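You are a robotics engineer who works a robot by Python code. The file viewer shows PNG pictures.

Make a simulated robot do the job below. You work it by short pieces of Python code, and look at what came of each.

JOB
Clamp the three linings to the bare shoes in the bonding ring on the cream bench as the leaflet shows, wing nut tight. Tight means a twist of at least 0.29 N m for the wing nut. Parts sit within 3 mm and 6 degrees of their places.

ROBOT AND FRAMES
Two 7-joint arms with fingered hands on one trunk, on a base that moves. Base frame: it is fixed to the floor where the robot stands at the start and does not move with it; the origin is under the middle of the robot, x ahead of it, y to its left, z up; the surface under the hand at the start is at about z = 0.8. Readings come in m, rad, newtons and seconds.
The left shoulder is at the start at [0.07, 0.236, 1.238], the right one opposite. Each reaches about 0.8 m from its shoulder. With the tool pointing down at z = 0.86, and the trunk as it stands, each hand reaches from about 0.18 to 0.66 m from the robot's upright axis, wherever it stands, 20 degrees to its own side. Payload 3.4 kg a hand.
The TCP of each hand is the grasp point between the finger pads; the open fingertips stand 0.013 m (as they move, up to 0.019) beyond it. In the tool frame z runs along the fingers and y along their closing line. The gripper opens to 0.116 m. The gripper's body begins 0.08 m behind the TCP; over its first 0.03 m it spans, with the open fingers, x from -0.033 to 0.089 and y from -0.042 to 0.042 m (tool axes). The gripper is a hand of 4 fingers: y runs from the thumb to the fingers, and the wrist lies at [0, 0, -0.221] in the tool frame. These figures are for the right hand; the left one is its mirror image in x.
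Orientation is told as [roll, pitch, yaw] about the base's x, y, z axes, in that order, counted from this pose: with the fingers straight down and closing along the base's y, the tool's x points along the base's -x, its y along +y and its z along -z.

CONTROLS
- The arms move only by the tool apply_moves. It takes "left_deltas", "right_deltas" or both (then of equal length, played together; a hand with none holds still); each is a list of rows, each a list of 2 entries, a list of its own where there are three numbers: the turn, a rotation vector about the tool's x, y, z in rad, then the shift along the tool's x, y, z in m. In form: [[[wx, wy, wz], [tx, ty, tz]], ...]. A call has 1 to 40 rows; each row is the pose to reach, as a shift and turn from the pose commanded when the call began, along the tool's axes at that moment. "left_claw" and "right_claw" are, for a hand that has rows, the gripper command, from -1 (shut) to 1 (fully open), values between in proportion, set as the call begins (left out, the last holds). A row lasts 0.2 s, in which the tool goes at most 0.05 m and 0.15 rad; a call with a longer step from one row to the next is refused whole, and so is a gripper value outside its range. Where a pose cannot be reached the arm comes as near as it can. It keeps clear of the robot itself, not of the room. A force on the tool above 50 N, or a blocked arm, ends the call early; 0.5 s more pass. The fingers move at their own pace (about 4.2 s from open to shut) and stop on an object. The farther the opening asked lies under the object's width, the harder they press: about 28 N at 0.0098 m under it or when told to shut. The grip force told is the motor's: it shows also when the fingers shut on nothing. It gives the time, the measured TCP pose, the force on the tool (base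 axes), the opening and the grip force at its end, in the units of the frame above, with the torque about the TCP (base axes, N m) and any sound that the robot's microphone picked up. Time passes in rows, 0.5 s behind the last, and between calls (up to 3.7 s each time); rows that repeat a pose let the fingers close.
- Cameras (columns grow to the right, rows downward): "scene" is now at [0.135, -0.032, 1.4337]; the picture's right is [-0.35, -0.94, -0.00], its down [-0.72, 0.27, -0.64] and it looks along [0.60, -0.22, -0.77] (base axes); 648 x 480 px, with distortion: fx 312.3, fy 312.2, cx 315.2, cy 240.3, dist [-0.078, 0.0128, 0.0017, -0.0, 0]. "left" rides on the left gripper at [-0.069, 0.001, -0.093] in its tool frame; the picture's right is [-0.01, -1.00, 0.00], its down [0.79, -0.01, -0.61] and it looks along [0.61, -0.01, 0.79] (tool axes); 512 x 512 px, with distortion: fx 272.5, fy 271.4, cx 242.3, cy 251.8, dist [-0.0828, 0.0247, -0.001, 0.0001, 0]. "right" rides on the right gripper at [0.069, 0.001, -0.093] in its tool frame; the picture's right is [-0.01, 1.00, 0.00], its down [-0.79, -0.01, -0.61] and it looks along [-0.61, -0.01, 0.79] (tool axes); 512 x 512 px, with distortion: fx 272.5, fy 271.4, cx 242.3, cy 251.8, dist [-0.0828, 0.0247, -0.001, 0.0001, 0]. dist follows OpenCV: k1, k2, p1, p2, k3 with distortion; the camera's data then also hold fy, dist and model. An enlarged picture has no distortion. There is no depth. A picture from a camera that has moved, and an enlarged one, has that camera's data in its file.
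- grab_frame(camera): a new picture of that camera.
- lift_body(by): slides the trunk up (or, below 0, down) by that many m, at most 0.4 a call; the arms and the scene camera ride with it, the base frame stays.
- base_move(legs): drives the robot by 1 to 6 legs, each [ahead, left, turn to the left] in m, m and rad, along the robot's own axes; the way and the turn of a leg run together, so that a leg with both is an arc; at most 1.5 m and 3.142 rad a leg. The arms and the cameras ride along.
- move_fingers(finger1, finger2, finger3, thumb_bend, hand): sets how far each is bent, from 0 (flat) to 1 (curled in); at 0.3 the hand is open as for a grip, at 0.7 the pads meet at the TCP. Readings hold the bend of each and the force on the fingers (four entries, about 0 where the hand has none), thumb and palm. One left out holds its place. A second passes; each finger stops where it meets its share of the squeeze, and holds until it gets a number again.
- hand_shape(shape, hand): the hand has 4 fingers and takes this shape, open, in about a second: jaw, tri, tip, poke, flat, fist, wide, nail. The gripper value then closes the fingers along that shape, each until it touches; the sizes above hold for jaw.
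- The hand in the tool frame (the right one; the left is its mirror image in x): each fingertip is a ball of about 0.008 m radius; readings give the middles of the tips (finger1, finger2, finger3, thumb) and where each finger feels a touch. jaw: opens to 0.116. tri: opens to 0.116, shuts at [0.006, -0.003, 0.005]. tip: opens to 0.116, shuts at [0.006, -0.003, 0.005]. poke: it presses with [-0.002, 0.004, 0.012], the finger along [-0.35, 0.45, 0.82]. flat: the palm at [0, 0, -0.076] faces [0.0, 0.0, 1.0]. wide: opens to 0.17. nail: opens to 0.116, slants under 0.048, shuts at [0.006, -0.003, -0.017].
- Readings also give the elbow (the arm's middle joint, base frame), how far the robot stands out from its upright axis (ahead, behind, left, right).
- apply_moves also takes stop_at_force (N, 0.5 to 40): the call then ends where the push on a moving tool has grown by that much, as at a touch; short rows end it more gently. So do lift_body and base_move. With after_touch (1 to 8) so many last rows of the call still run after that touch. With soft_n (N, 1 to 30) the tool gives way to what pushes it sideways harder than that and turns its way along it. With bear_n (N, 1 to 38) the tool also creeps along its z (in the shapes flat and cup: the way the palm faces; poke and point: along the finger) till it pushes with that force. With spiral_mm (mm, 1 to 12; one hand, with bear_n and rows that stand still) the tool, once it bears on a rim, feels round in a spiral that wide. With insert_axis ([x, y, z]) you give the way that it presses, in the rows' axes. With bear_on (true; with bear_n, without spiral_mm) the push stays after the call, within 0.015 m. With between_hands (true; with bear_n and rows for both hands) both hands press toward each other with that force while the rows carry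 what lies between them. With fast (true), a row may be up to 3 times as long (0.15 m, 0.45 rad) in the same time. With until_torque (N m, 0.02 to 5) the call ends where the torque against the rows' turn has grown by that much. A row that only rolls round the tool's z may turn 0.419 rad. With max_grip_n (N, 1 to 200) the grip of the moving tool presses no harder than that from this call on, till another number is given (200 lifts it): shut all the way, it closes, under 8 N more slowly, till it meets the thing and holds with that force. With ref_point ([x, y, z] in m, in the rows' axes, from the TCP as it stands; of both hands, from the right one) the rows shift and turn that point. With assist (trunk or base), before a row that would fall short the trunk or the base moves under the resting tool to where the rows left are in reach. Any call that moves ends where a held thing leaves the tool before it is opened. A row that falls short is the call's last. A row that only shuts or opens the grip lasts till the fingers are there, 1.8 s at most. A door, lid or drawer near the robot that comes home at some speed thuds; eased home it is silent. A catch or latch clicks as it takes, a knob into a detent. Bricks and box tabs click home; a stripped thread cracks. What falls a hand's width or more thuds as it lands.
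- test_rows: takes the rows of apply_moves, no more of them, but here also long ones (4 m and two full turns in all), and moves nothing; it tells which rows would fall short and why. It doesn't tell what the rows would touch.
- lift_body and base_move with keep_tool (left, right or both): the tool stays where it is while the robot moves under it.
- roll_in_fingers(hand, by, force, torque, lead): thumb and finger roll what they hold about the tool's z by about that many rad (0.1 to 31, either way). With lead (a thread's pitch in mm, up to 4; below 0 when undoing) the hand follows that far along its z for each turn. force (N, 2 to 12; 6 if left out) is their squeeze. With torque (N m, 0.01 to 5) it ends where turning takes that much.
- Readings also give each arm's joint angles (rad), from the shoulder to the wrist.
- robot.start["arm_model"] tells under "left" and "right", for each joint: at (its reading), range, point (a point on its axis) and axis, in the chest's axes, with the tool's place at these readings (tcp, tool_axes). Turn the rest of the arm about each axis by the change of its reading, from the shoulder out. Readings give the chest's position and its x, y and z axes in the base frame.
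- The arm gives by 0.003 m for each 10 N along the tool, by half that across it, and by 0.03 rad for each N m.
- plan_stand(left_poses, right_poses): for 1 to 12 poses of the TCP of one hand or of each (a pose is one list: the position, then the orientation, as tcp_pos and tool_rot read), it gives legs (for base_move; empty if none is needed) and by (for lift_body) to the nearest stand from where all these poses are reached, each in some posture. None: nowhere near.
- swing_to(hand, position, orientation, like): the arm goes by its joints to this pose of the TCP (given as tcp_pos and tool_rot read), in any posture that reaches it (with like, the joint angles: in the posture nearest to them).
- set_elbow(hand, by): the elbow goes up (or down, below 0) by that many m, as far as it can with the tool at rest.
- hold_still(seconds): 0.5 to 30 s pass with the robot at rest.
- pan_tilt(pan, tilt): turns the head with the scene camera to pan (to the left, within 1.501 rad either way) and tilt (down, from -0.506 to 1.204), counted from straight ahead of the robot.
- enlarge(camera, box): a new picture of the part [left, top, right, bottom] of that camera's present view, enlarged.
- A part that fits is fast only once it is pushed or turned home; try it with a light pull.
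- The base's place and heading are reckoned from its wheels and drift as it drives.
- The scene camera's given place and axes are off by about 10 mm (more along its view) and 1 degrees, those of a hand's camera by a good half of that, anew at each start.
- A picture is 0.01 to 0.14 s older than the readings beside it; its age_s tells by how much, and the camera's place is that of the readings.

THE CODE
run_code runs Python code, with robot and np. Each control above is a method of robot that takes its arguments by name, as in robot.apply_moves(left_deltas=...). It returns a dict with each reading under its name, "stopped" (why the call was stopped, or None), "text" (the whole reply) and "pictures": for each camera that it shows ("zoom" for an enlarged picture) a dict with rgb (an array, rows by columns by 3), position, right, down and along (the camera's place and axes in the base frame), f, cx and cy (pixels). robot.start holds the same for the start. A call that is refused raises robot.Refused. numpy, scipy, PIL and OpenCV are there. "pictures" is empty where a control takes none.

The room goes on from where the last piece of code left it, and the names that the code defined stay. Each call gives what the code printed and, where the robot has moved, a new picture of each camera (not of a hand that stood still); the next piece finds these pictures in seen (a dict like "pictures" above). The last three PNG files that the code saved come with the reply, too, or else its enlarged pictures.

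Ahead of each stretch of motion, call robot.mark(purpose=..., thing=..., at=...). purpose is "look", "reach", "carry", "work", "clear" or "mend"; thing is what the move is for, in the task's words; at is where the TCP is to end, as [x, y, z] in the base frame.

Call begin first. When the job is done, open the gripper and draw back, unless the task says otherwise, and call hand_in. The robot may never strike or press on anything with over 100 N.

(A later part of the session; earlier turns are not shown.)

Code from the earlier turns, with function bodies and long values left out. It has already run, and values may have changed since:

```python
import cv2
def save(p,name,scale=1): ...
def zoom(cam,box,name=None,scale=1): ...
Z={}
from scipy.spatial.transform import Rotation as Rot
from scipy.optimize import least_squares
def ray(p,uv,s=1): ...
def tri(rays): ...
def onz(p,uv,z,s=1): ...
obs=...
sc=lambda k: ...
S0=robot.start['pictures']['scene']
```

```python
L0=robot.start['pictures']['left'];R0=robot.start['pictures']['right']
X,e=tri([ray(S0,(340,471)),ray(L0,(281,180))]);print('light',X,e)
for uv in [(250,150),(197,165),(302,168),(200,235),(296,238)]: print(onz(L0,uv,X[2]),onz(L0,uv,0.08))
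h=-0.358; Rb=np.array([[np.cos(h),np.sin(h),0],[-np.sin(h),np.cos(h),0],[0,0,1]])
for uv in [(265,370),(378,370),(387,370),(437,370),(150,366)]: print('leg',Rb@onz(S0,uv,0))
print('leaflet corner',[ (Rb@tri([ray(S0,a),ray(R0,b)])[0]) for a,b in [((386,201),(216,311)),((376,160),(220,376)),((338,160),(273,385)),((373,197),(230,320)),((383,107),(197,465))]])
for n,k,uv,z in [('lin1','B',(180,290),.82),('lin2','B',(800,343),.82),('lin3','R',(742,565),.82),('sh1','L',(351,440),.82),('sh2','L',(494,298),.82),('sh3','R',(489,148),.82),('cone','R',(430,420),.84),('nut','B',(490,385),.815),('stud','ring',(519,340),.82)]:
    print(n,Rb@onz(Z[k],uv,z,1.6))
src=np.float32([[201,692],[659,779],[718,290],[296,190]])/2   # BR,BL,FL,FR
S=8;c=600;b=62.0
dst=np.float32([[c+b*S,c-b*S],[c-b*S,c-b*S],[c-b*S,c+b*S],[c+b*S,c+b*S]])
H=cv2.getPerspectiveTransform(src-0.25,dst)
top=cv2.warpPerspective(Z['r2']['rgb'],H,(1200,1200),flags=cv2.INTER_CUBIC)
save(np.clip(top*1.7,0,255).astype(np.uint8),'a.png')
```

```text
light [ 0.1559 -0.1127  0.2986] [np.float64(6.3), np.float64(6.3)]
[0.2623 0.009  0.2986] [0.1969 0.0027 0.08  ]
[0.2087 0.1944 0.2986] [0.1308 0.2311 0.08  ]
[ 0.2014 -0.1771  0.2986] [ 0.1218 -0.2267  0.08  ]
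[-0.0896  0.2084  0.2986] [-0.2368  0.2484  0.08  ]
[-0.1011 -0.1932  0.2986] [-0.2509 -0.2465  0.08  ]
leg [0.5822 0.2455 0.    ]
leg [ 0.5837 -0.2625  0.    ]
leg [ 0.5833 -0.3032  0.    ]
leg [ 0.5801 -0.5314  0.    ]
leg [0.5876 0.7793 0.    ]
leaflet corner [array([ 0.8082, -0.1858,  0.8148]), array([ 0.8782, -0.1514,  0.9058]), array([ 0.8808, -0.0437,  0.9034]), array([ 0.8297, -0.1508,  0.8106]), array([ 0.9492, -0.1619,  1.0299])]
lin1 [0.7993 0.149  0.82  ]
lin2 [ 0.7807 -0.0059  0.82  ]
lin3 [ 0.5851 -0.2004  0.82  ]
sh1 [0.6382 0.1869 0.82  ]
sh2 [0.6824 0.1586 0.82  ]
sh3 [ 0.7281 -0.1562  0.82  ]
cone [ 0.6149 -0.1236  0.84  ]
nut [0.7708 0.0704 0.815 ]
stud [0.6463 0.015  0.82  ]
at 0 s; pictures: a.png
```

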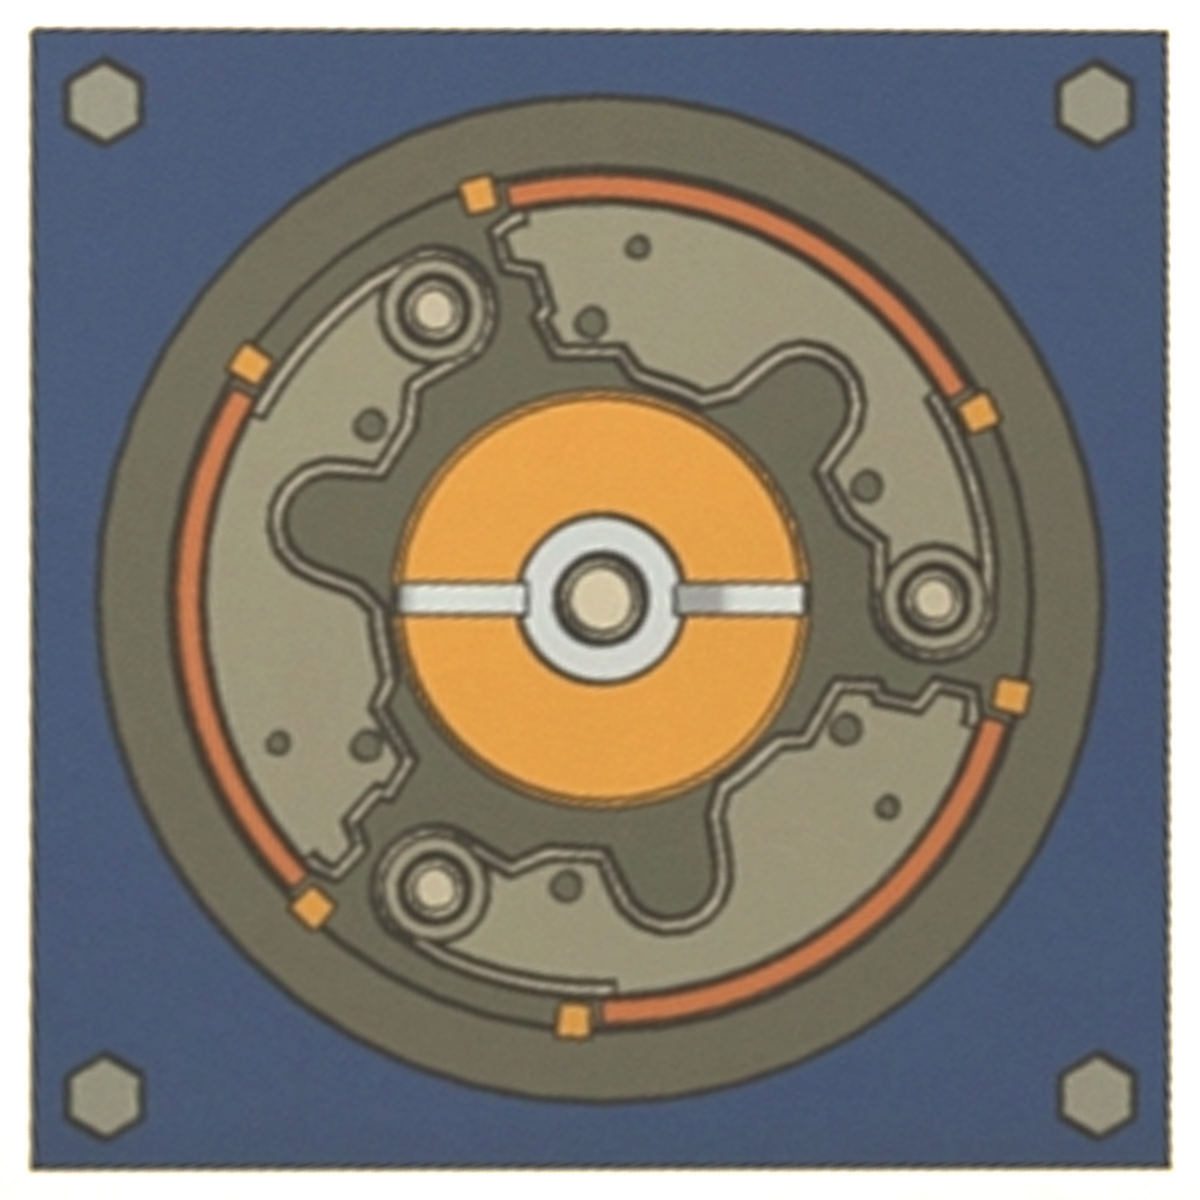

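```python
AM=robot.start['arm_model']
R00=np.diag([-1.,1,-1])
def rpy2R(r): return Rot.from_euler('xyz',r).as_matrix()@R00
def R2rpy(R): return Rot.from_matrix(R@R00.T).as_euler('xyz')
def fk(hand,q):
    m=AM[hand];R=np.eye(3);t=np.zeros(3);pts=[]
    for i in range(7):
        p=np.array(m['point'][i]);a=np.array(m['axis'][i]);a=a/np.linalg.norm(a)
        pts.append(R@p+t)
        Ri=Rot.from_rotvec(a*(q[i]-m['at'][i])).as_matrix()
        t=R@(p-Ri@p)+t;R=R@Ri
    return R@np.array(m['tcp'])+t,R@np.array(m['tool_axes']).T,pts
def ik(hand,p,R,q0):
    rg=np.array(AM[hand]['range']);q0=np.clip(q0,rg[:,0]+1e-3,rg[:,1]-1e-3)
    def f(q):
        P,RR,_=fk(hand,q);return np.r_[(P-p)*10,Rot.from_matrix(RR@R.T).as_rotvec(),0.01*(q-q0)]
    s=least_squares(f,q0,bounds=(rg[:,0],rg[:,1]));return s.x,np.linalg.norm(s.fun[:6])
rel={'ring':(0,0),'lin1':(.153,.134),'lin2':(.134,-.021),'lin3':(-.061,-.215),'sh1':(-.04,.19),'sh2':(.075,.13),'sh3':(.085,-.13),'cone':(-.03,-.14),'nut':(.125,.055)}
for rx,ry,cz in [(0.43,-0.12,1.238),(0.43,-0.17,1.238),(0.43,-0.12,1.15)]:
    print(rx,ry,cz)
    for n,(a,l) in rel.items():
        q,e=ik('right',np.array([rx+a,ry+l,0.82-cz]),rpy2R([0,0,0]),np.array(AM['right']['at']))
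        print(n,q.round(2),round(e,3),fk('right',q)[2][3].round(2))
```

```text
0.43 -0.12 1.238
ring [ 0.68  0.54 -1.08  1.68 -2.3   1.59  2.51] 0.0 [ 0.23 -0.35 -0.18]
lin1 [ 1.14 -0.32 -1.19  0.2  -2.16  1.18  2.11] 0.114 [ 0.3  -0.12 -0.09]
lin2 [ 0.98  0.27 -1.12  0.92 -2.18  1.43  2.14] 0.0 [ 0.3  -0.28 -0.14]
lin3 [ 0.28  1.21 -0.75  1.94 -2.07  1.31  2.19] 0.0 [ 0.12 -0.48 -0.1 ]
sh1 [ 0.78  0.   -1.28  1.36 -2.4   1.61  2.78] 0.0 [ 0.27 -0.21 -0.19]
sh2 [ 0.95 -0.   -1.21  0.96 -2.26  1.47  2.45] 0.0 [ 0.3  -0.21 -0.15]
sh3 [ 0.79  0.65 -1.    1.33 -2.15  1.47  2.1 ] 0.0 [ 0.24 -0.38 -0.15]
cone [ 0.47  0.96 -0.88  1.88 -2.18  1.46  2.31] 0.0 [ 0.16 -0.45 -0.15]
nut [ 1.01  0.08 -1.17  0.81 -2.2   1.42  2.24] 0.001 [ 0.31 -0.23 -0.13]
0.43 -0.17 1.238
ring [ 0.64  0.67 -1.02  1.73 -2.26  1.56  2.43] 0.0 [ 0.22 -0.39 -0.17]
lin1 [ 1.15 -0.24 -1.17  0.21 -2.14  1.25  2.03] 0.031 [ 0.31 -0.14 -0.09]
lin2 [ 0.96  0.38 -1.08  0.98 -2.16  1.43  2.07] 0.0 [ 0.29 -0.31 -0.14]
lin3 [ 0.22  1.31 -0.7   1.86 -1.97  1.22  2.06] 0.0 [ 0.11 -0.49 -0.08]
sh1 [ 0.73  0.17 -1.24  1.53 -2.4   1.64  2.76] 0.0 [ 0.26 -0.25 -0.2 ]
sh2 [ 0.91  0.17 -1.18  1.13 -2.26  1.5   2.43] 0.0 [ 0.29 -0.25 -0.16]
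sh3 [ 0.77  0.74 -0.96  1.3  -2.11  1.44  1.99] 0.0 [ 0.23 -0.4  -0.14]
cone [ 0.41  1.07 -0.82  1.85 -2.11  1.39  2.2 ] 0.0 [ 0.15 -0.46 -0.13]
nut [ 0.97  0.23 -1.13  0.95 -2.19  1.44  2.2 ] 0.0 [ 0.3  -0.27 -0.14]
0.43 -0.12 1.15
ring [ 0.82  0.59 -1.04  1.84 -2.15  1.77  2.6 ] 0.0 [ 0.25 -0.37 -0.15]
lin1 [-1.15  2.57  0.74  1.84  1.54 -0.27 -0.3 ] 1.283 [ 0.29 -0.37  0.08]
lin2 [ 1.08  0.35 -1.08  1.14 -2.11  1.63  2.22] 0.0 [ 0.31 -0.31 -0.11]
lin3 [ 0.34  1.35 -0.63  2.11 -1.89  1.45  2.23] 0.0 [ 0.12 -0.5  -0.06]
sh1 [ 0.92  0.03 -1.24  1.53 -2.25  1.79  2.88] 0.0 [ 0.29 -0.21 -0.16]
sh2 [ 1.07  0.07 -1.18  1.17 -2.17  1.67  2.54] 0.0 [ 0.31 -0.23 -0.12]
sh3 [ 0.9   0.73 -0.95  1.5  -2.06  1.66  2.17] 0.0 [ 0.25 -0.4  -0.12]
cone [ 0.58  1.04 -0.8   2.04 -2.02  1.64  2.37] 0.0 [ 0.17 -0.46 -0.12]
nut [-1.15  2.57  0.7   1.8  -1.45  0.4   2.66] 0.769 [ 0.29 -0.37  0.08]
at 0 s; pictures: none, as the robot has not moved
```

```python
b0=onz(R0,(160,195),0.83);print('shaft base',Rb@b0)
for z in (0.9,0.95,1.0,1.03): print(Rb@onz(R0,(122,265),z))
for n,ps in [('lin1',90),('lin2',105),('lin3',5),('sh1',180),('sh2',-20),('sh3',100),('nut',110),('ring',305)]:
    a,l=rel[n];q0=np.array([.6,.7,-1,1.6,-2.2,1.5,2.3-np.radians(ps)])
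    q,e=ik('right',np.array([.415+a,-.19+l,0.81-1.238]),rpy2R([0,0,np.radians(ps)]),q0);print(n,q.round(2),round(e,3))
```

```text
shaft base [ 0.5952 -0.3245  0.83  ]
[ 0.6667 -0.343   0.9   ]
[ 0.617 -0.33   0.95 ]
[ 0.5673 -0.3169  1.    ]
[ 0.5375 -0.3091  1.03  ]
lin1 [ 1.03 -0.06 -1.08  0.56 -2.28  1.36  0.56] 0.001
lin2 [ 0.87  0.45 -1.    1.08 -2.21  1.45  0.22] 0.0
lin3 [ 0.43  1.42 -1.01  1.85 -1.9   1.07  1.96] 0.0
sh1 [ 0.63  0.23 -1.19  1.62 -2.47  1.66 -0.41] 0.0
sh2 [ 0.81  0.23 -1.1   1.25 -2.34  1.54  2.77] 0.0
sh3 [ 0.7   0.79 -0.91  1.34 -2.12  1.42  0.22] 0.0
nut [ 0.88  0.3  -1.05  1.07 -2.27  1.47  0.27] 0.0
ring [ 0.58  0.75 -1.01  1.79 -2.27  1.52 -2.9 ] 0.0
at 0 s; pictures: none, as the robot has not moved
```

```python
D=(Rb.T@np.array([0.235,0.20,0]))[:2]
c_,s_=np.cos(-h/2),np.sin(-h/2)
v=np.array([[c_,-s_],[s_,c_]])@D/(np.sin(h/2)/(h/2));print(D,v)
at=Rb.T@np.array([0.235+.3617,0.2-.4057,1.06])
robot.mark(purpose='reach',thing='linings on the cream bench',at=at.tolist())
r=robot.base_move(legs=[[float(v[0]),float(v[1]),h]]);print(r['text']);last=r
```

```text
[0.2902 0.105 ] [0.2683 0.1558]
time: 2.4
left_tcp_pos: [0.7515, -0.0294, 1.148]
left_tool_rot: [0.003, 0.0, -0.35]
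left_contact_force: [-0.1, 0.2, -0.6]
left_wrist_torque: [0.01, 0.03, -0.01]
left_opening: 0.1159
left_grasp_force: 0.0
left_shape: jaw
left_bend: [0.3, 0.3, 0.3, 0.3]
left_finger forces: [0.1, 0.0, 0.1, 0.1, 0.0, 0.0]
left_fingertips: [[-0.0198, 0.0658, 0.0052], [0.019, 0.0656, 0.0063], [0.0187, -0.0653, 0.0053], [-0.0191, -0.0656, 0.005]]
left_joint angles: [1.679, 0.302, -1.299, 1.459, -1.499, 1.885, -0.387]
left_elbow: [0.7138, 0.2593, 1.2743]
right_tcp_pos: [0.4943, -0.4025, 1.062]
right_tool_rot: [0.003, 0.001, -0.347]
right_contact_force: [0.1, 0.1, -0.6]
right_wrist_torque: [0.02, -0.02, 0.02]
right_opening: 0.116
right_grasp_force: 0.1
right_shape: jaw
right_bend: [0.3, 0.3, 0.3, 0.3]
right_finger forces: [0.1, 0.2, 0.0, 0.0, 0.0, 0.1]
right_fingertips: [[0.0196, 0.065, 0.0053], [-0.0189, 0.0661, 0.0049], [-0.0189, -0.0661, 0.0049], [0.0193, -0.0663, 0.0049]]
right_joint angles: [0.403, 1.84, -0.377, 2.105, -1.339, 1.478, 1.99]
right_elbow: [0.1903, -0.396, 1.3071]
trunk travel left (down, up): [-0.744, 0.196]
robot x, y, heading: [0.2964, 0.103, -0.349]
stands out: [0.569, 0.263, 0.358, 0.575]
chest position: [0.297, 0.1006, 1.2384]
chest axes: [[0.9397, -0.3419, -0.0007], [0.3419, 0.9397, 0.002], [0.0, -0.0021, 1.0]]
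head pan, tilt: [-0.354, 0.869]
at 2 s; pictures: scene, right, left
```

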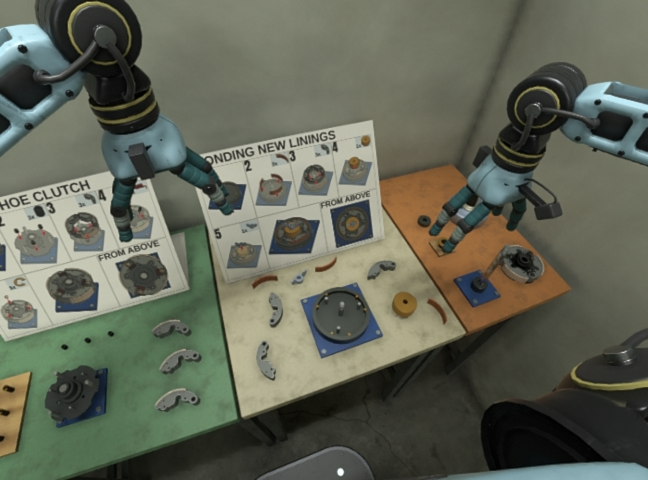

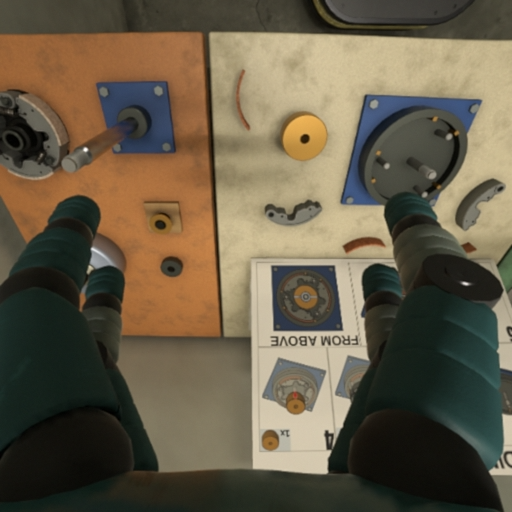

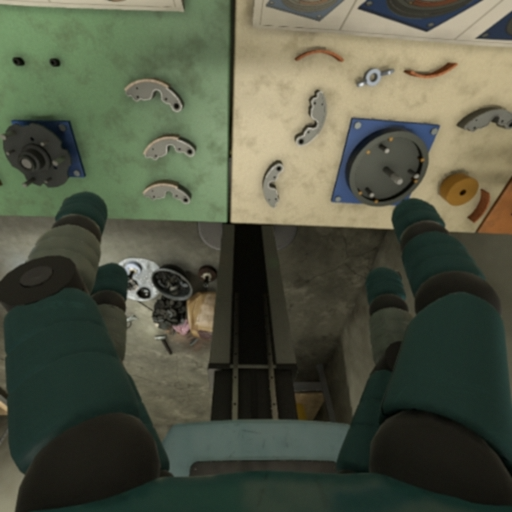

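```python
V={}
def snap(key,cam,box,name=None,scale=2,gain=1.0):
    z=robot.enlarge(camera=cam,box=[int(round(b)) for b in box])['pictures']['zoom']
    z=dict(z);z['cam']=cam;z['tcp']=np.array(last['right_tcp_pos']);z['rot']=np.array(last['right_tool_rot']);V[key]=z
    if name: save(np.clip(z['rgb']*gain,0,255).astype(np.uint8),name,scale)
    return z
snap('s_ring','scene',[298,276,388,362],'a.png')
snap('r_ring','right',[338,80,484,220],'b.png')
snap('l_ring','left',[328,108,442,216],'c.png');
```

```text
at 2 s; pictures: a.png, b.png, c.png
```

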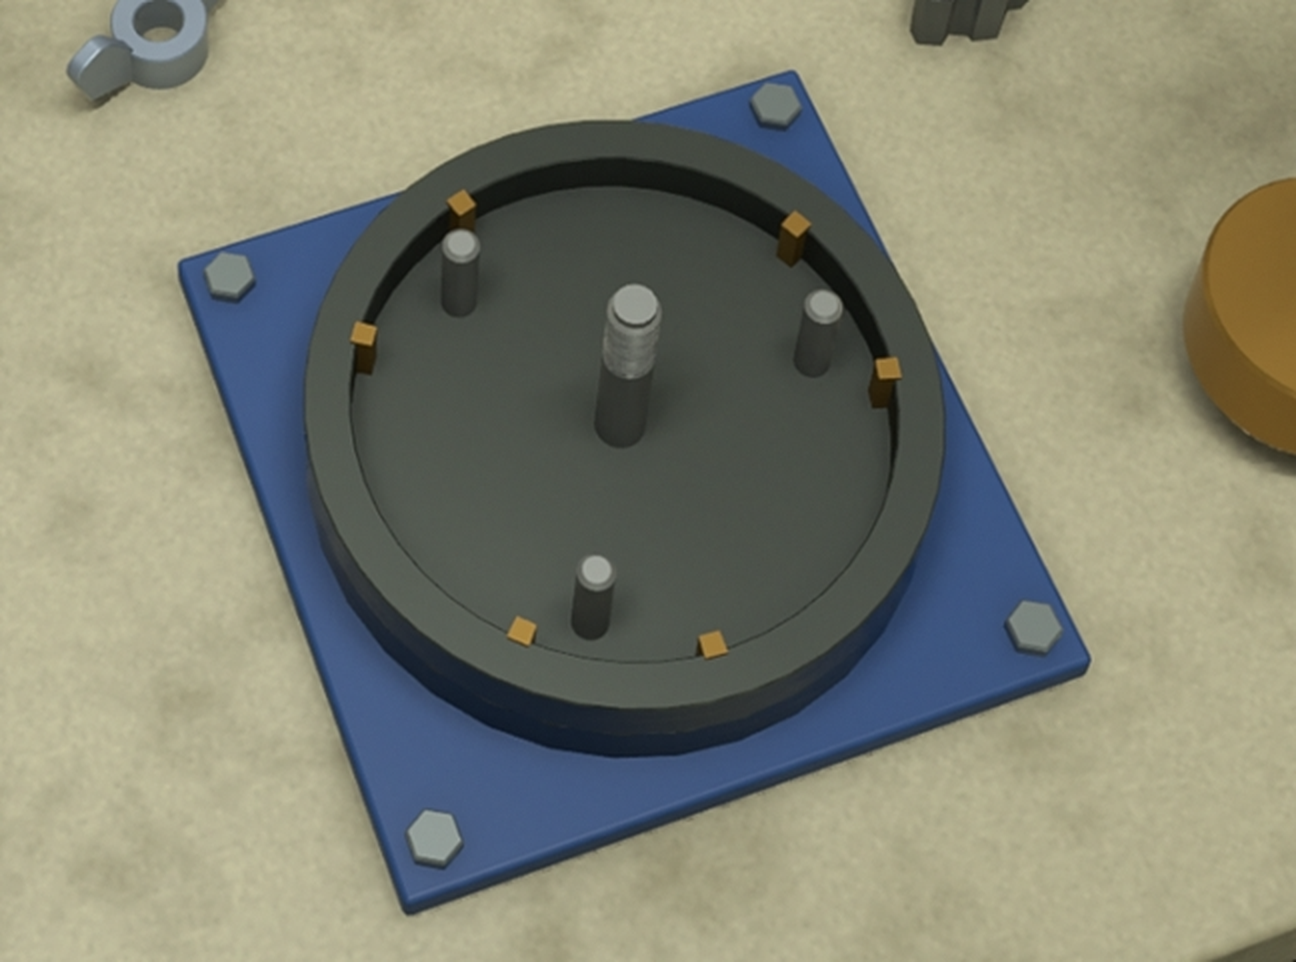

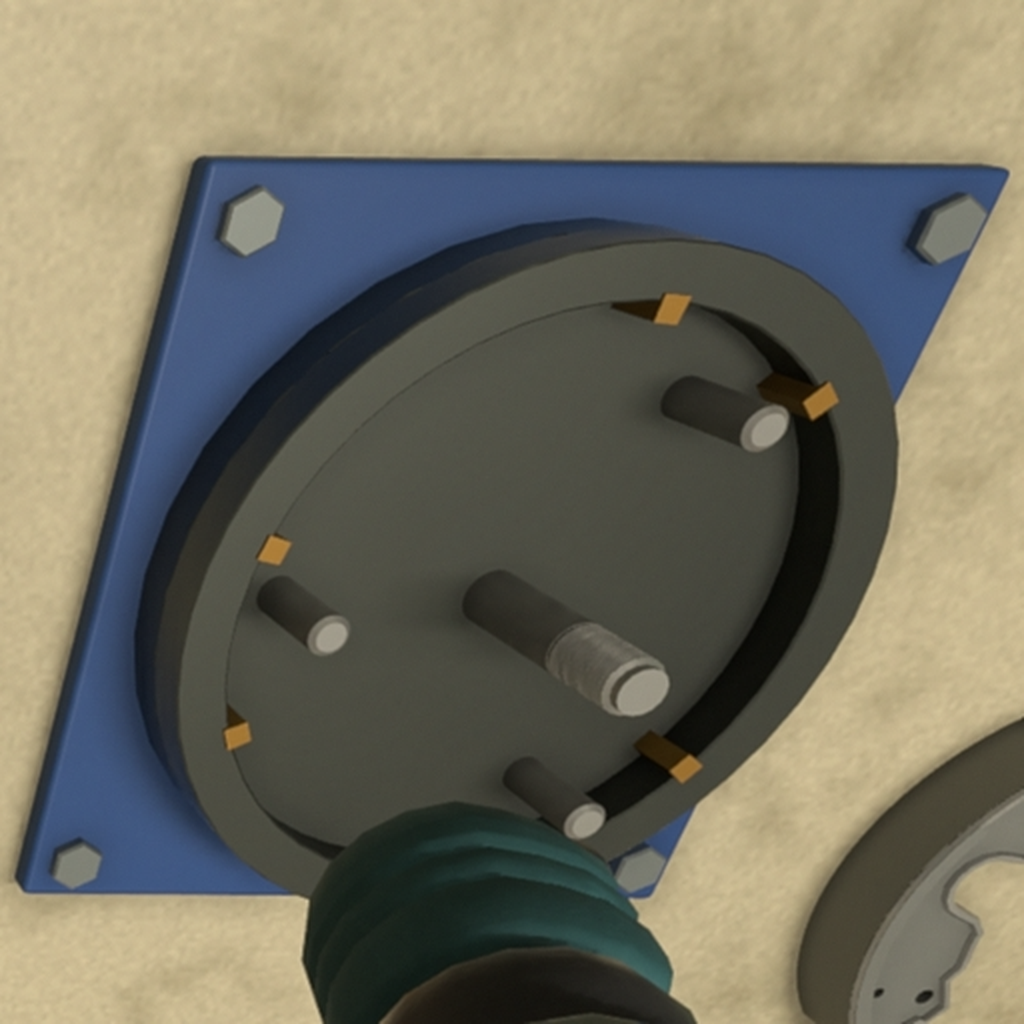

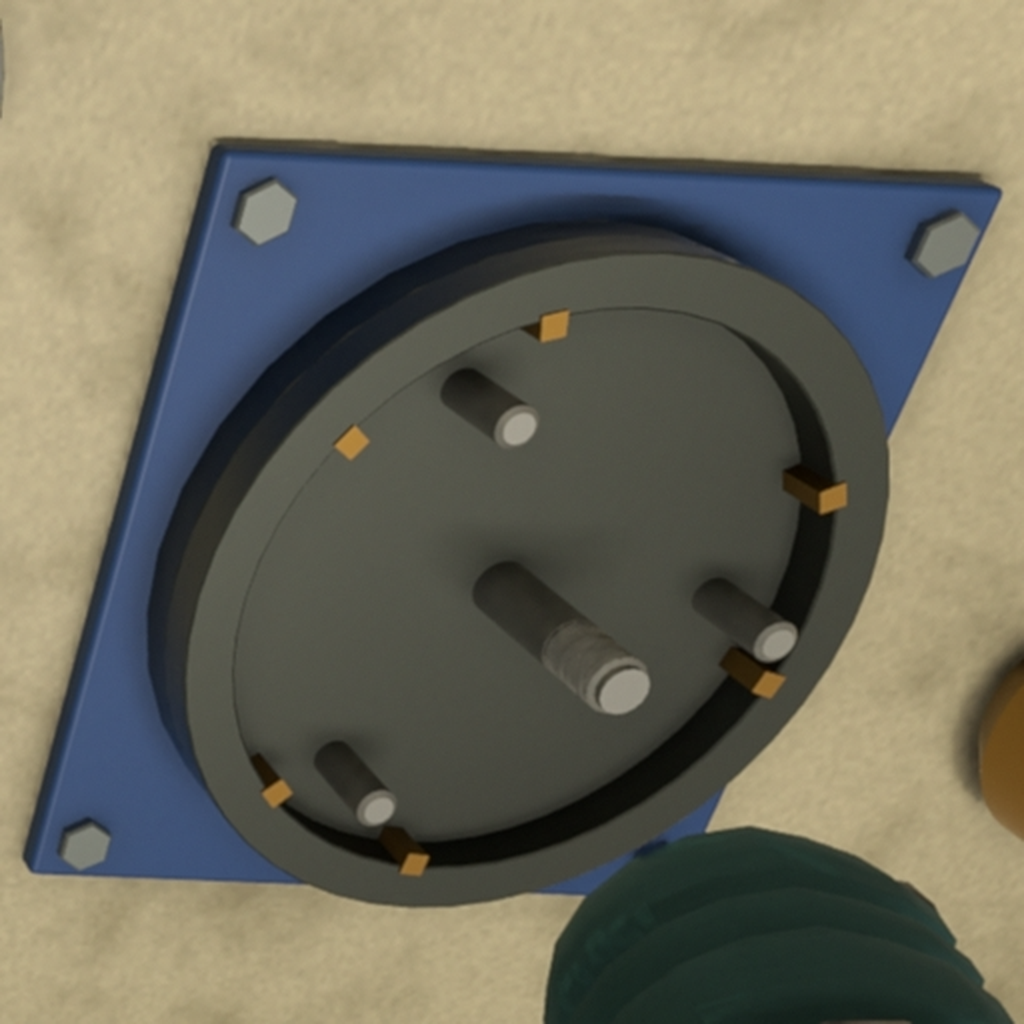

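```python
snap('s_R','scene',[360,252,452,328],'a.png')
snap('r_R','right',[205,60,375,230],'b.png')
snap('l_R','left',[392,102,512,226],'c.png');
```

```text
at 2 s; pictures: a.png, b.png, c.png
```

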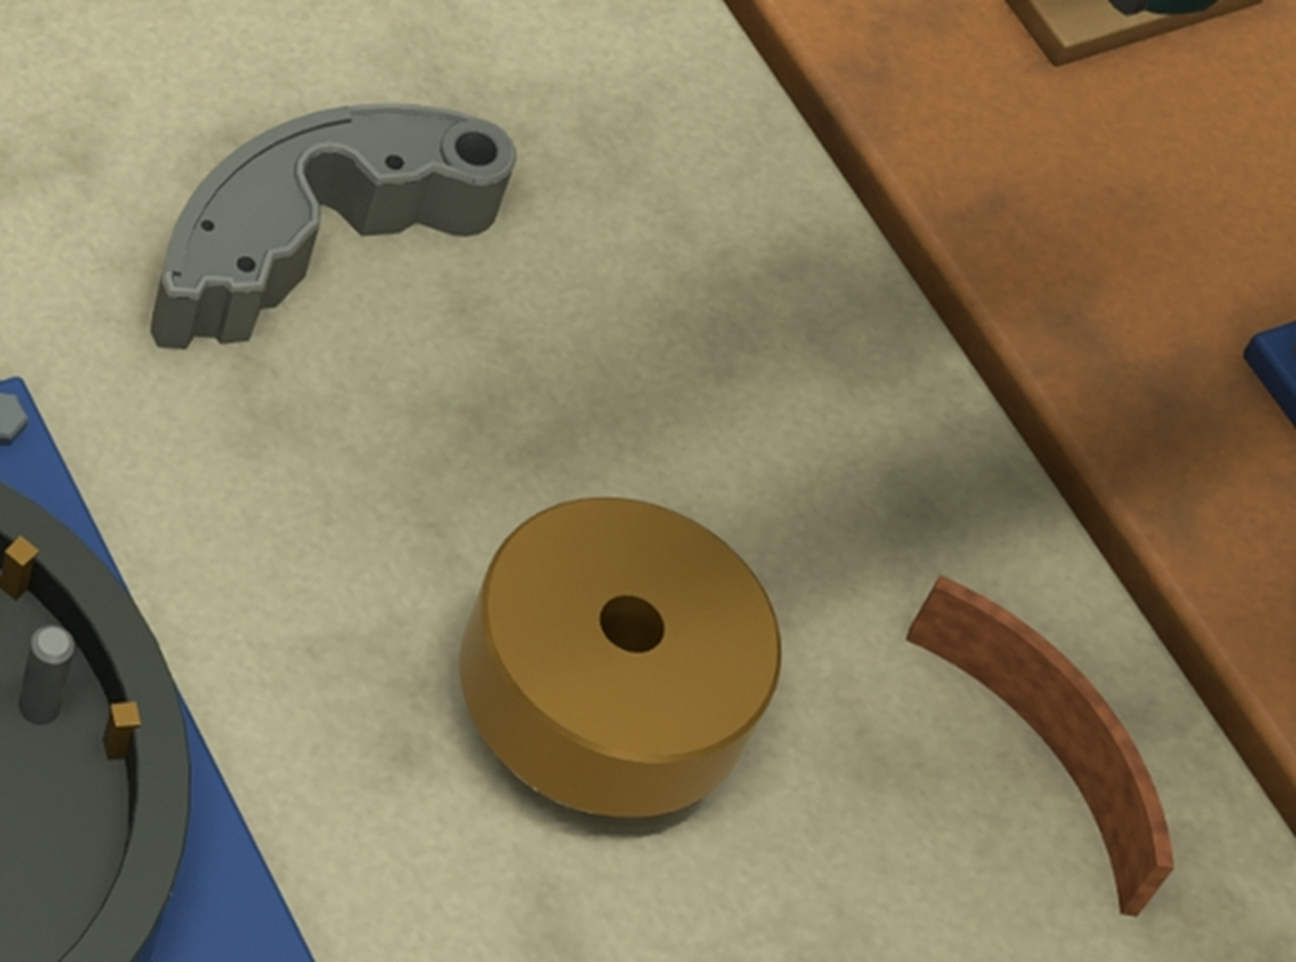

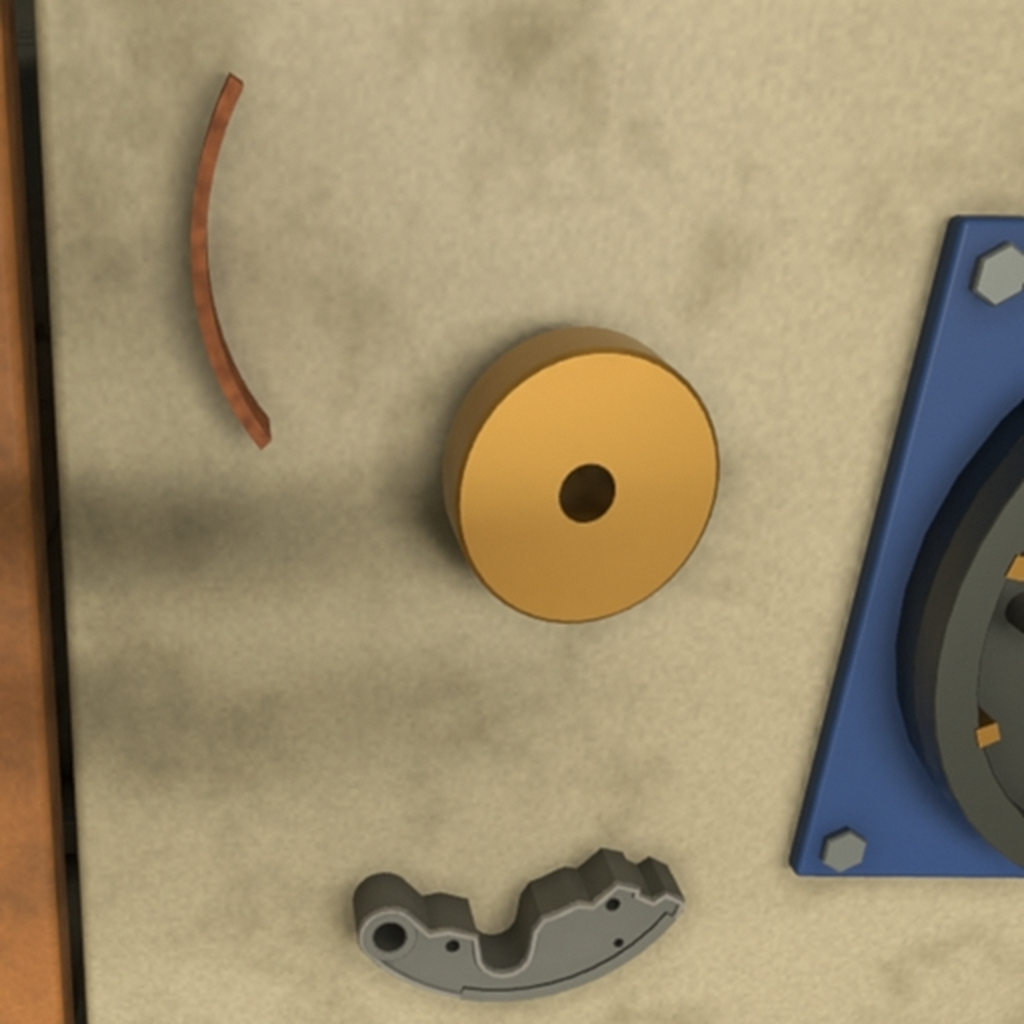

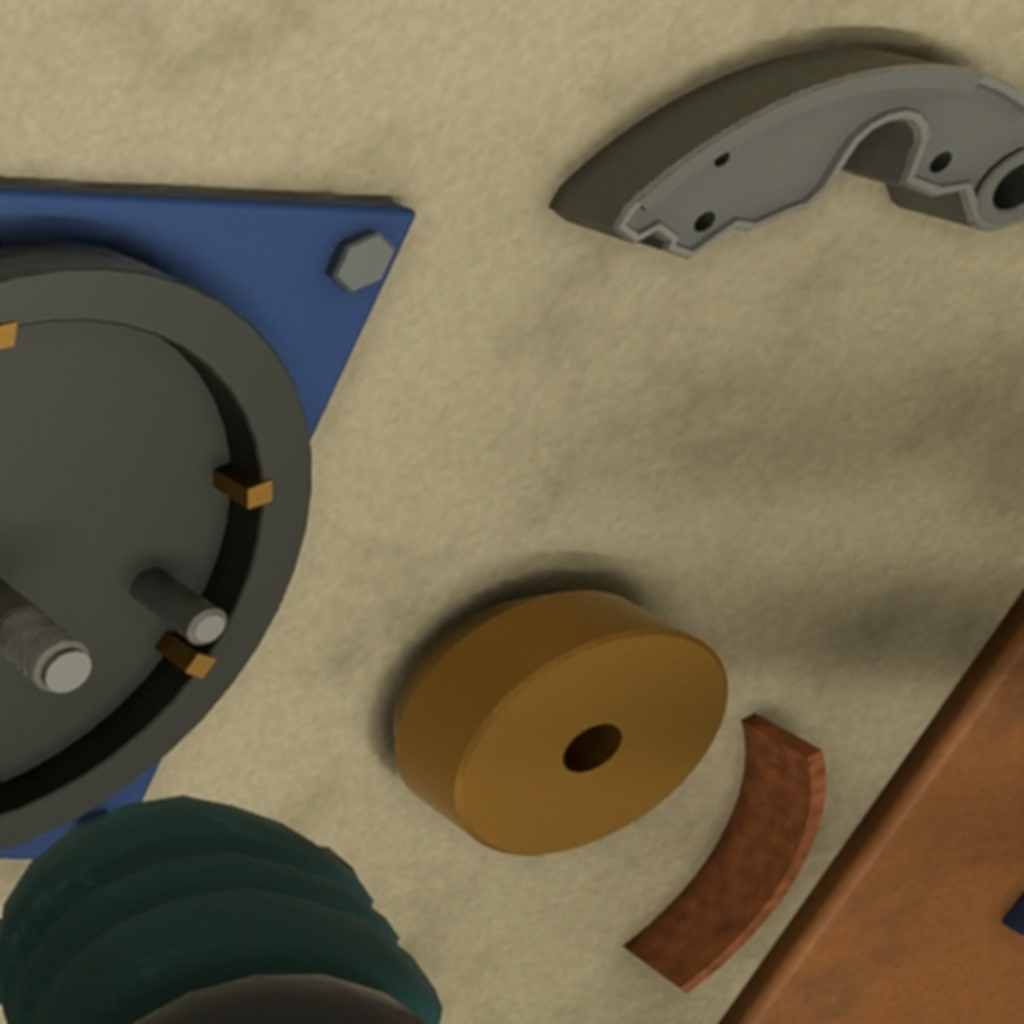

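```python
snap('s_B','scene',[245,252,345,330],'a.png')
snap('l_B','left',[285,20,465,160],'b.png')
snap('l_L','left',[245,85,345,210],'c.png')
snap('s_L','scene',[235,288,310,384],'d.png') if False else snap('s_L','scene',[235,288,310,384]);
```

```text
at 2 s; pictures: a.png, b.png, c.png
```

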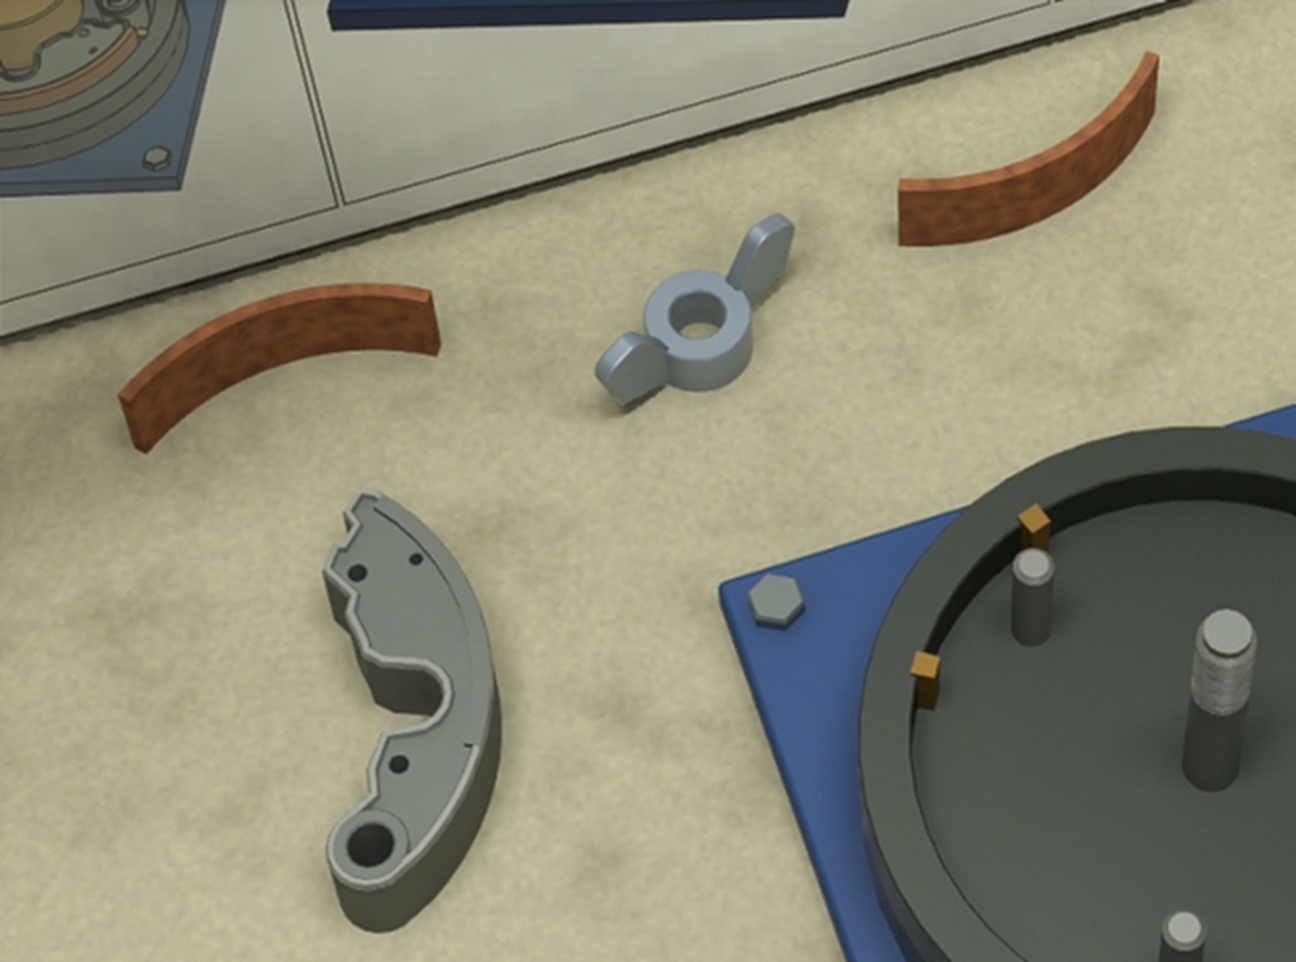

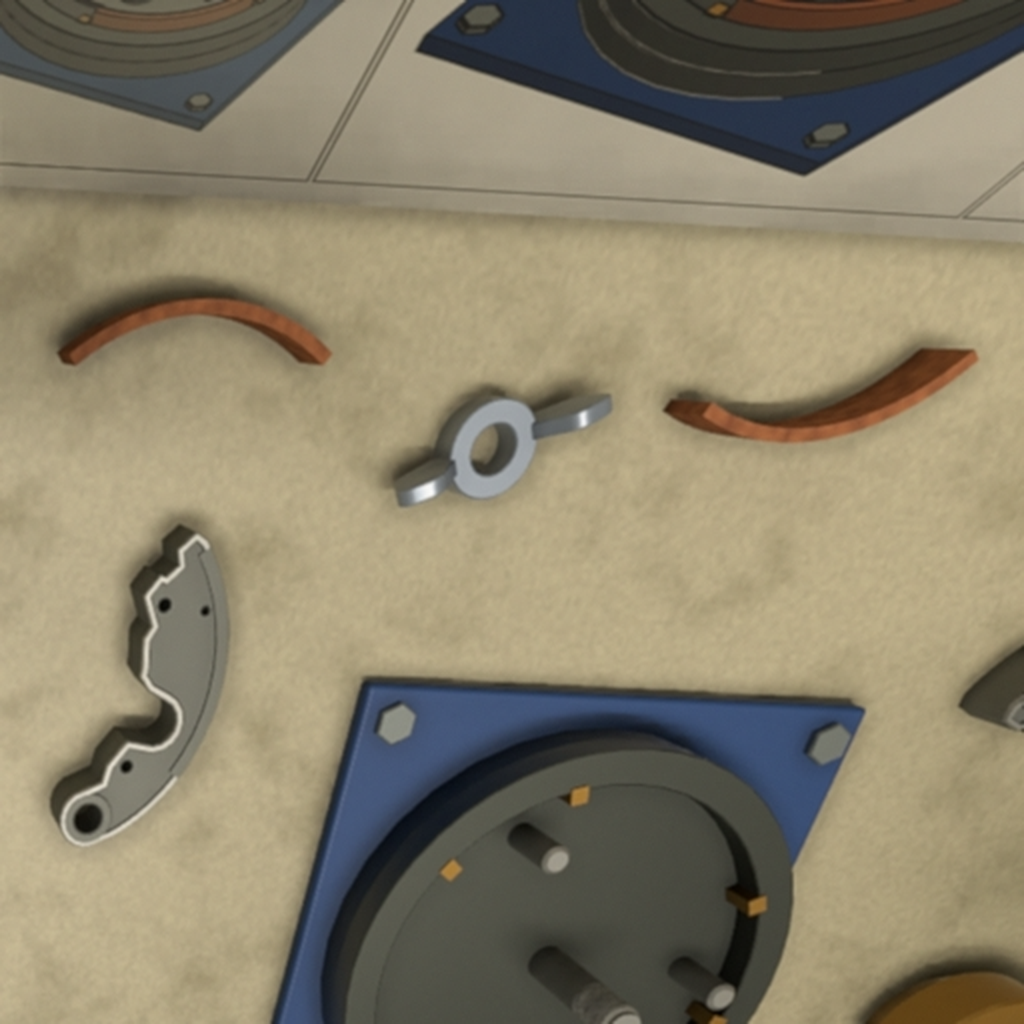

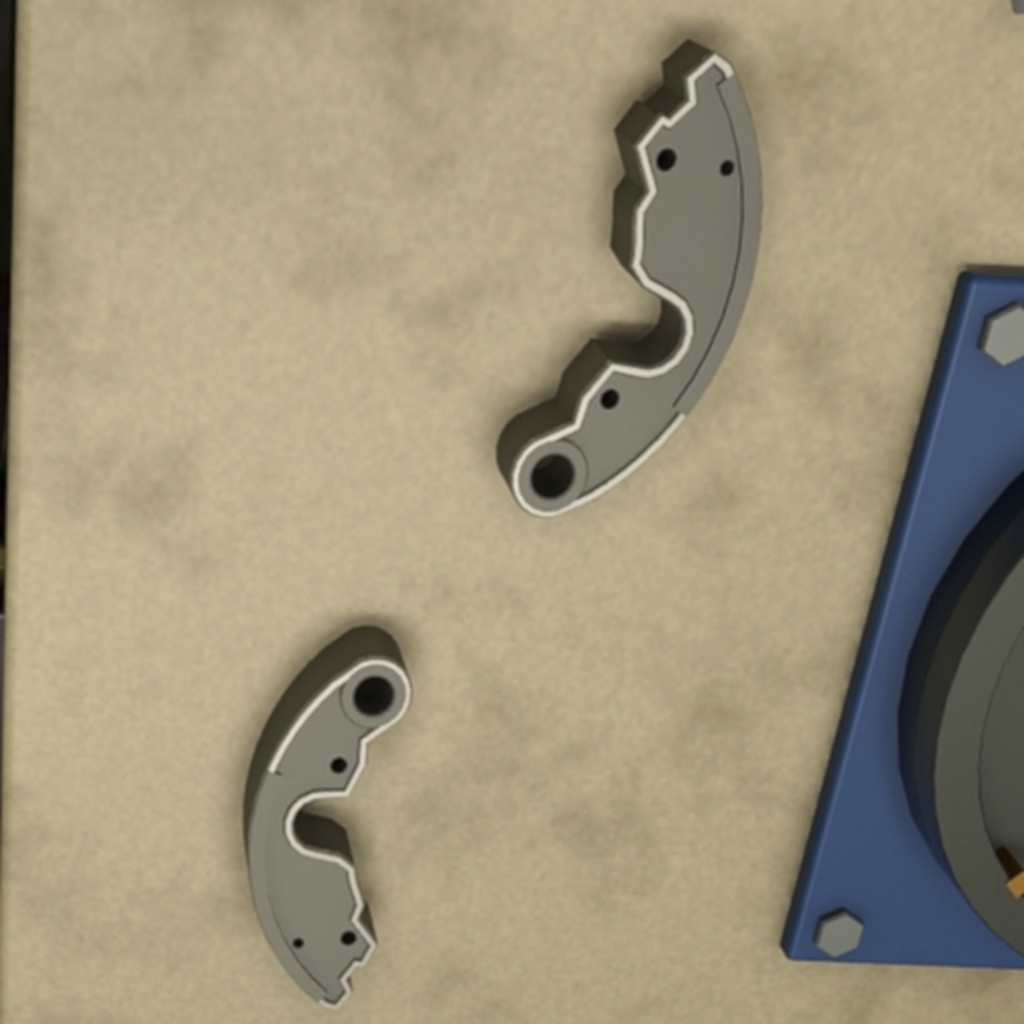

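```python
from scipy import ndimage as ndi
for k in Z:
    z=dict(Z[k]);z['cam']={'r1':'right','r2':'right','l1':'left'}.get(k,'scene');z['old']=True;V['o_'+k]=z
def nat(uv,s): return (np.array(uv,float)+.5)/s-.5
def blob(k,uv,rad=14,frac=0.5):
    im=V[k]['rgb'].astype(float);u,v=uv;U=4
    M=np.float32([[1/U,0,u-rad],[0,1/U,v-rad]])
    c=cv2.warpAffine(im,M,(2*rad*U+1,2*rad*U+1),flags=cv2.INTER_LINEAR|cv2.WARP_INVERSE_MAP,borderMode=cv2.BORDER_REPLICATE)
    m=rad*U;col=c[m-5:m+6,m-5:m+6].reshape(-1,3).mean(0)
    d=np.linalg.norm(c-col,axis=2)
    lab,_=ndi.label(d<26);mk=ndi.binary_fill_holes(lab==lab[m,m])
    if lab[m,m]==0 or mk[0].any() or mk[-1].any() or mk[:,0].any() or mk[:,-1].any(): return np.array(uv)
    y,x=ndi.center_of_mass(mk);n=np.array([x/U+u-rad,y/U+v-rad])
    return n if np.linalg.norm(n-uv)<1.6 else np.array(uv)
OBS=[]
def add(k,s,**pts):
    for n,uv in pts.items():
        q=nat(uv,s)
        if n[0] in 'bps' and not n.startswith('sh'): q=blob(k,q,rad=24)
        OBS.append((k,n,q))
add('o_ring',1.6,bBL=(212,123),bBR=(833,127),bFL=(175,633),bFR=(858,638),pA=(411,112),pB=(744,260),pC=(400,412),stud=(519,163),s3=(443,92),s4=(291,175),s5=(317,459),s6=(497,523),s1=(796,348),s2=(768,202))
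add('o_r1',2,bFR=(672,351),bBR=(446,663),pB=(644,616),pA=(760,755),s1=(627,551),s2=(572,643),s3=(704,754),s6=(891,495),cone=(349,420),sh3h=(87,637),nut=(663,875),sh3a=(134,655),sh3b=(266,660),sh3c=(261,686))
add('o_l1',2,bFL=(142,283),bFR=(599,565),pC=(500,216),pB=(927,145),s5=(394,195),s6=(465,370),s1=(855,258))
add('o_R',1.6,cone=(430,420),sh3h=(489,148),sh3a=(430,143),sh3b=(298,174),sh3c=(284,146),L3bt=(672,473),L3ft=(738,672),L3fb=(722,714))
add('o_L',1.6,sh1h=(351,440),sh1a=(319,495),sh1b=(323,634),sh1c=(273,640),sh2h=(494,298),sh2a=(537,259),sh2b=(563,141),sh2c=(607,144),nut=(875,57))
add('o_B',1.6,nut=(490,385),L1lt=(52,321),L1rt=(297,314),L2lt=(675,333),L2rt=(911,298))
add('s_ring',2,bBL=(229,274),bBR=(776,103),bFL=(434,837),bFR=(1034,626),pA=(461,244),pB=(823,305),pC=(596,570),stud=(635,303),s3=(461,204),s4=(364,334),s5=(522,631),s6=(712,644),s1=(888,368),s2=(795,224))
add('r_ring',2,bFR=(253,221),bFL=(951,230),bBR=(77,865),pA=(585,821),pB=(330,636),pC=(768,429),stud=(642,690),s4=(685,767),s5=(820,401),s6=(673,309),s1=(274,550),s2=(237,735))
add('l_ring',2,bBL=(267,212),bBR=(947,245),bFL=(86,845),pA=(518,427),pB=(778,642),pC=(377,809),stud=(623,689),s3=(554,326),s4=(351,442),s5=(277,793),s6=(414,862),s1=(768,684),s2=(832,498))
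add('s_R',2,cone=(632,623),sh3h=(476,148),sh3a=(394,162),sh3b=(246,264),sh3c=(208,225),L3bt=(941,580),L3ft=(1165,868),L3fb=(1129,914))
add('r_R',2,cone=(587,493),sh3h=(389,936),sh3a=(452,945),sh3b=(612,904),sh3c=(618,942),L3bt=(265,444),L3fb=(237,78))
add('l_R',2,cone=(592,748),sh3a=(941,161),sh3b=(705,221),sh3c=(722,159),L3bt=(817,754),L3bb=(749,717))
add('s_B',2,nut=(697,314),sh2h=(370,844),sh2a=(399,764),sh2b=(357,573),sh2c=(416,559),L1lt=(125,398),L1rt=(429,295),L2lt=(900,184),L2rt=(1152,54))
add('l_B',2,nut=(494,449),L1lt=(68,360),L1rt=(326,359),L2lt=(706,409),L2rt=(975,355))
add('l_L',2,sh2h=(552,475),sh2a=(610,399),sh2b=(666,159),sh2c=(727,168),sh1h=(373,695),sh1a=(339,765),sh1b=(348,938),sh1c=(298,943))
RN=['bBL','bBR','bFL','bFR','pA','pB','pC','stud','s1','s2','s3','s4','s5','s6']
def ringpts(g):
    x,y,a,b,zb,rp,zp,rs,a1,a2,zs,zt=g
    P=lambda r,t,z:np.array([x+r*np.cos(a+t),y+r*np.sin(a+t),z]);d=np.radians
    o={'bBR':P(b*2**.5,d(45),zb),'bBL':P(b*2**.5,d(135),zb),'bFL':P(b*2**.5,d(225),zb),'bFR':P(b*2**.5,d(315),zb),'pB':P(rp,0,zp),'pA':P(rp,d(120),zp),'pC':P(rp,d(240),zp),'stud':P(0,0,zt)}
    for i in range(3): o['s%d'%(2*i+1)]=P(rs,a1+d(120*i),zs);o['s%d'%(2*i+2)]=P(rs,a2+d(120*i),zs)
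    return o
def camRT(p,E):
    R=np.array([p['right'],p['down'],p['along']]).T;u,_,vt=np.linalg.svd(R);R=u@vt
    e=E[p['cam']];t=np.array(p['position'])+R@e[3:];R=R@Rot.from_rotvec(e[:3]).as_matrix()
    if p.get('old'):
        o=E['old'];Q=Rot.from_rotvec(o[:3]).as_matrix();c0=np.array([0,0,1.2]);R=Q@R;t=Q@(t-c0)+c0+o[3:]
    return R,t
def projRT(p,R,t,X):
    q=(np.atleast_2d(X)-t)@R;return q[:,:2]/q[:,2:]*p['f']+[p['cx'],p['cy']]
G=np.array([.605,-.21,h-np.pi/2,.063,.81,.042,.845,.054,-.23,.46,.835,.875]);E={c:np.zeros(6) for c in ['scene','right','left','old']};PT={}
def bundle(verbose=True):
    global G,E,PT
    names=sorted({n for k,n,q in OBS if n not in RN and sum(m==n for _,m,_ in OBS)>1})
    for n in names:
        if n not in PT: PT[n]=tri([ray(V[k],q) for k,m,q in OBS if m==n])[0]
    ks=sorted({k for k,_,_ in OBS});grp={k:[(n,q) for kk,n,q in OBS if kk==k and (n in names or n in RN)] for k in ks}
    def un(x): return x[:12],{c:x[12+6*i:18+6*i] for i,c in enumerate(['scene','right','left','old'])},{n:x[36+3*i:39+3*i] for i,n in enumerate(names)}
    def f(x,det=False):
        g,e,pt=un(x);pt={**pt,**ringpts(g)};o=[];dd={}
        for k in ks:
            r_=projRT(V[k],*camRT(V[k],e),np.array([pt[n] for n,_ in grp[k]]))-np.array([q for _,q in grp[k]]);o.append(r_.ravel()/V[k].get('sig',.5));dd[k]=r_
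        if det: return dd
        o+=[e['scene']/np.r_[[.012]*3,.006,.006,.01],e['right']/np.r_[[.007]*3,.0035,.0035,.005],e['left']/np.r_[[.007]*3,.0035,.0035,.005],e['old']/np.r_[.001,.001,.01,.005,.005,.0005]]
        return np.concatenate(o)
    x0=np.concatenate([G]+[E[c] for c in ['scene','right','left','old']]+[PT[n] for n in names])
    s=least_squares(f,x0,x_scale=.001,loss='soft_l1',f_scale=2);G,E,PT=un(s.x)
    if verbose:
        print('G',G);[print(c,E[c]) for c in E]
        print({k:round(float(np.sqrt((v**2).mean())),2) for k,v in f(s.x,True).items()})
bundle()
for n in PT: print(n,PT[n])
```

```text
G [ 0.6042 -0.2178 -1.9433  0.0612  0.8121  0.0411  0.8444  0.052  -0.2316  0.459   0.8335  0.8708]
scene [-0.0227 -0.0016  0.0049  0.0075 -0.0135 -0.0039]
right [ 0.0019 -0.0043  0.0026 -0.0003 -0.0034  0.0001]
left [ 0.0037  0.0054 -0.0088 -0.0034 -0.0021 -0.0034]
old [-0.0008 -0.0001 -0.0026  0.0017  0.0002  0.0004]
{'l_B': 1.02, 'l_L': 0.38, 'l_R': 0.37, 'l_ring': 0.41, 'o_B': 0.56, 'o_L': 0.33, 'o_R': 0.66, 'o_l1': 0.68, 'o_r1': 0.87, 'o_ring': 0.68, 'r_R': 0.29, 'r_ring': 0.46, 's_B': 0.53, 's_R': 0.87, 's_ring': 0.29}
L1lt [ 0.7932 -0.1135  0.8193]
L1rt [ 0.7739 -0.1709  0.8197]
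L2lt [ 0.7344 -0.2567  0.8197]
L2rt [ 0.7253 -0.316   0.8196]
L3bt [ 0.5016 -0.3964  0.8201]
L3fb [ 0.4434 -0.3806  0.8014]
L3ft [ 0.4429 -0.3796  0.8217]
cone [ 0.5292 -0.3396  0.8341]
nut [ 0.741  -0.2102  0.8121]
sh1a [ 0.6462 -0.0435  0.8193]
sh1b [ 0.6076 -0.0356  0.8194]
sh1c [ 0.61   -0.0249  0.8194]
sh1h [ 0.6586 -0.0539  0.8203]
sh2a [ 0.6985 -0.1093  0.8188]
sh2b [ 0.7346 -0.1258  0.8185]
sh2c [ 0.7298 -0.1357  0.8185]
sh2h [ 0.689  -0.0963  0.8201]
sh3a [ 0.6267 -0.3925  0.8187]
sh3b [ 0.6294 -0.3531  0.8187]
sh3c [ 0.6402 -0.354   0.8188]
sh3h [ 0.6181 -0.4062  0.8197]
at 2 s; pictures: none, as the robot has not moved
```

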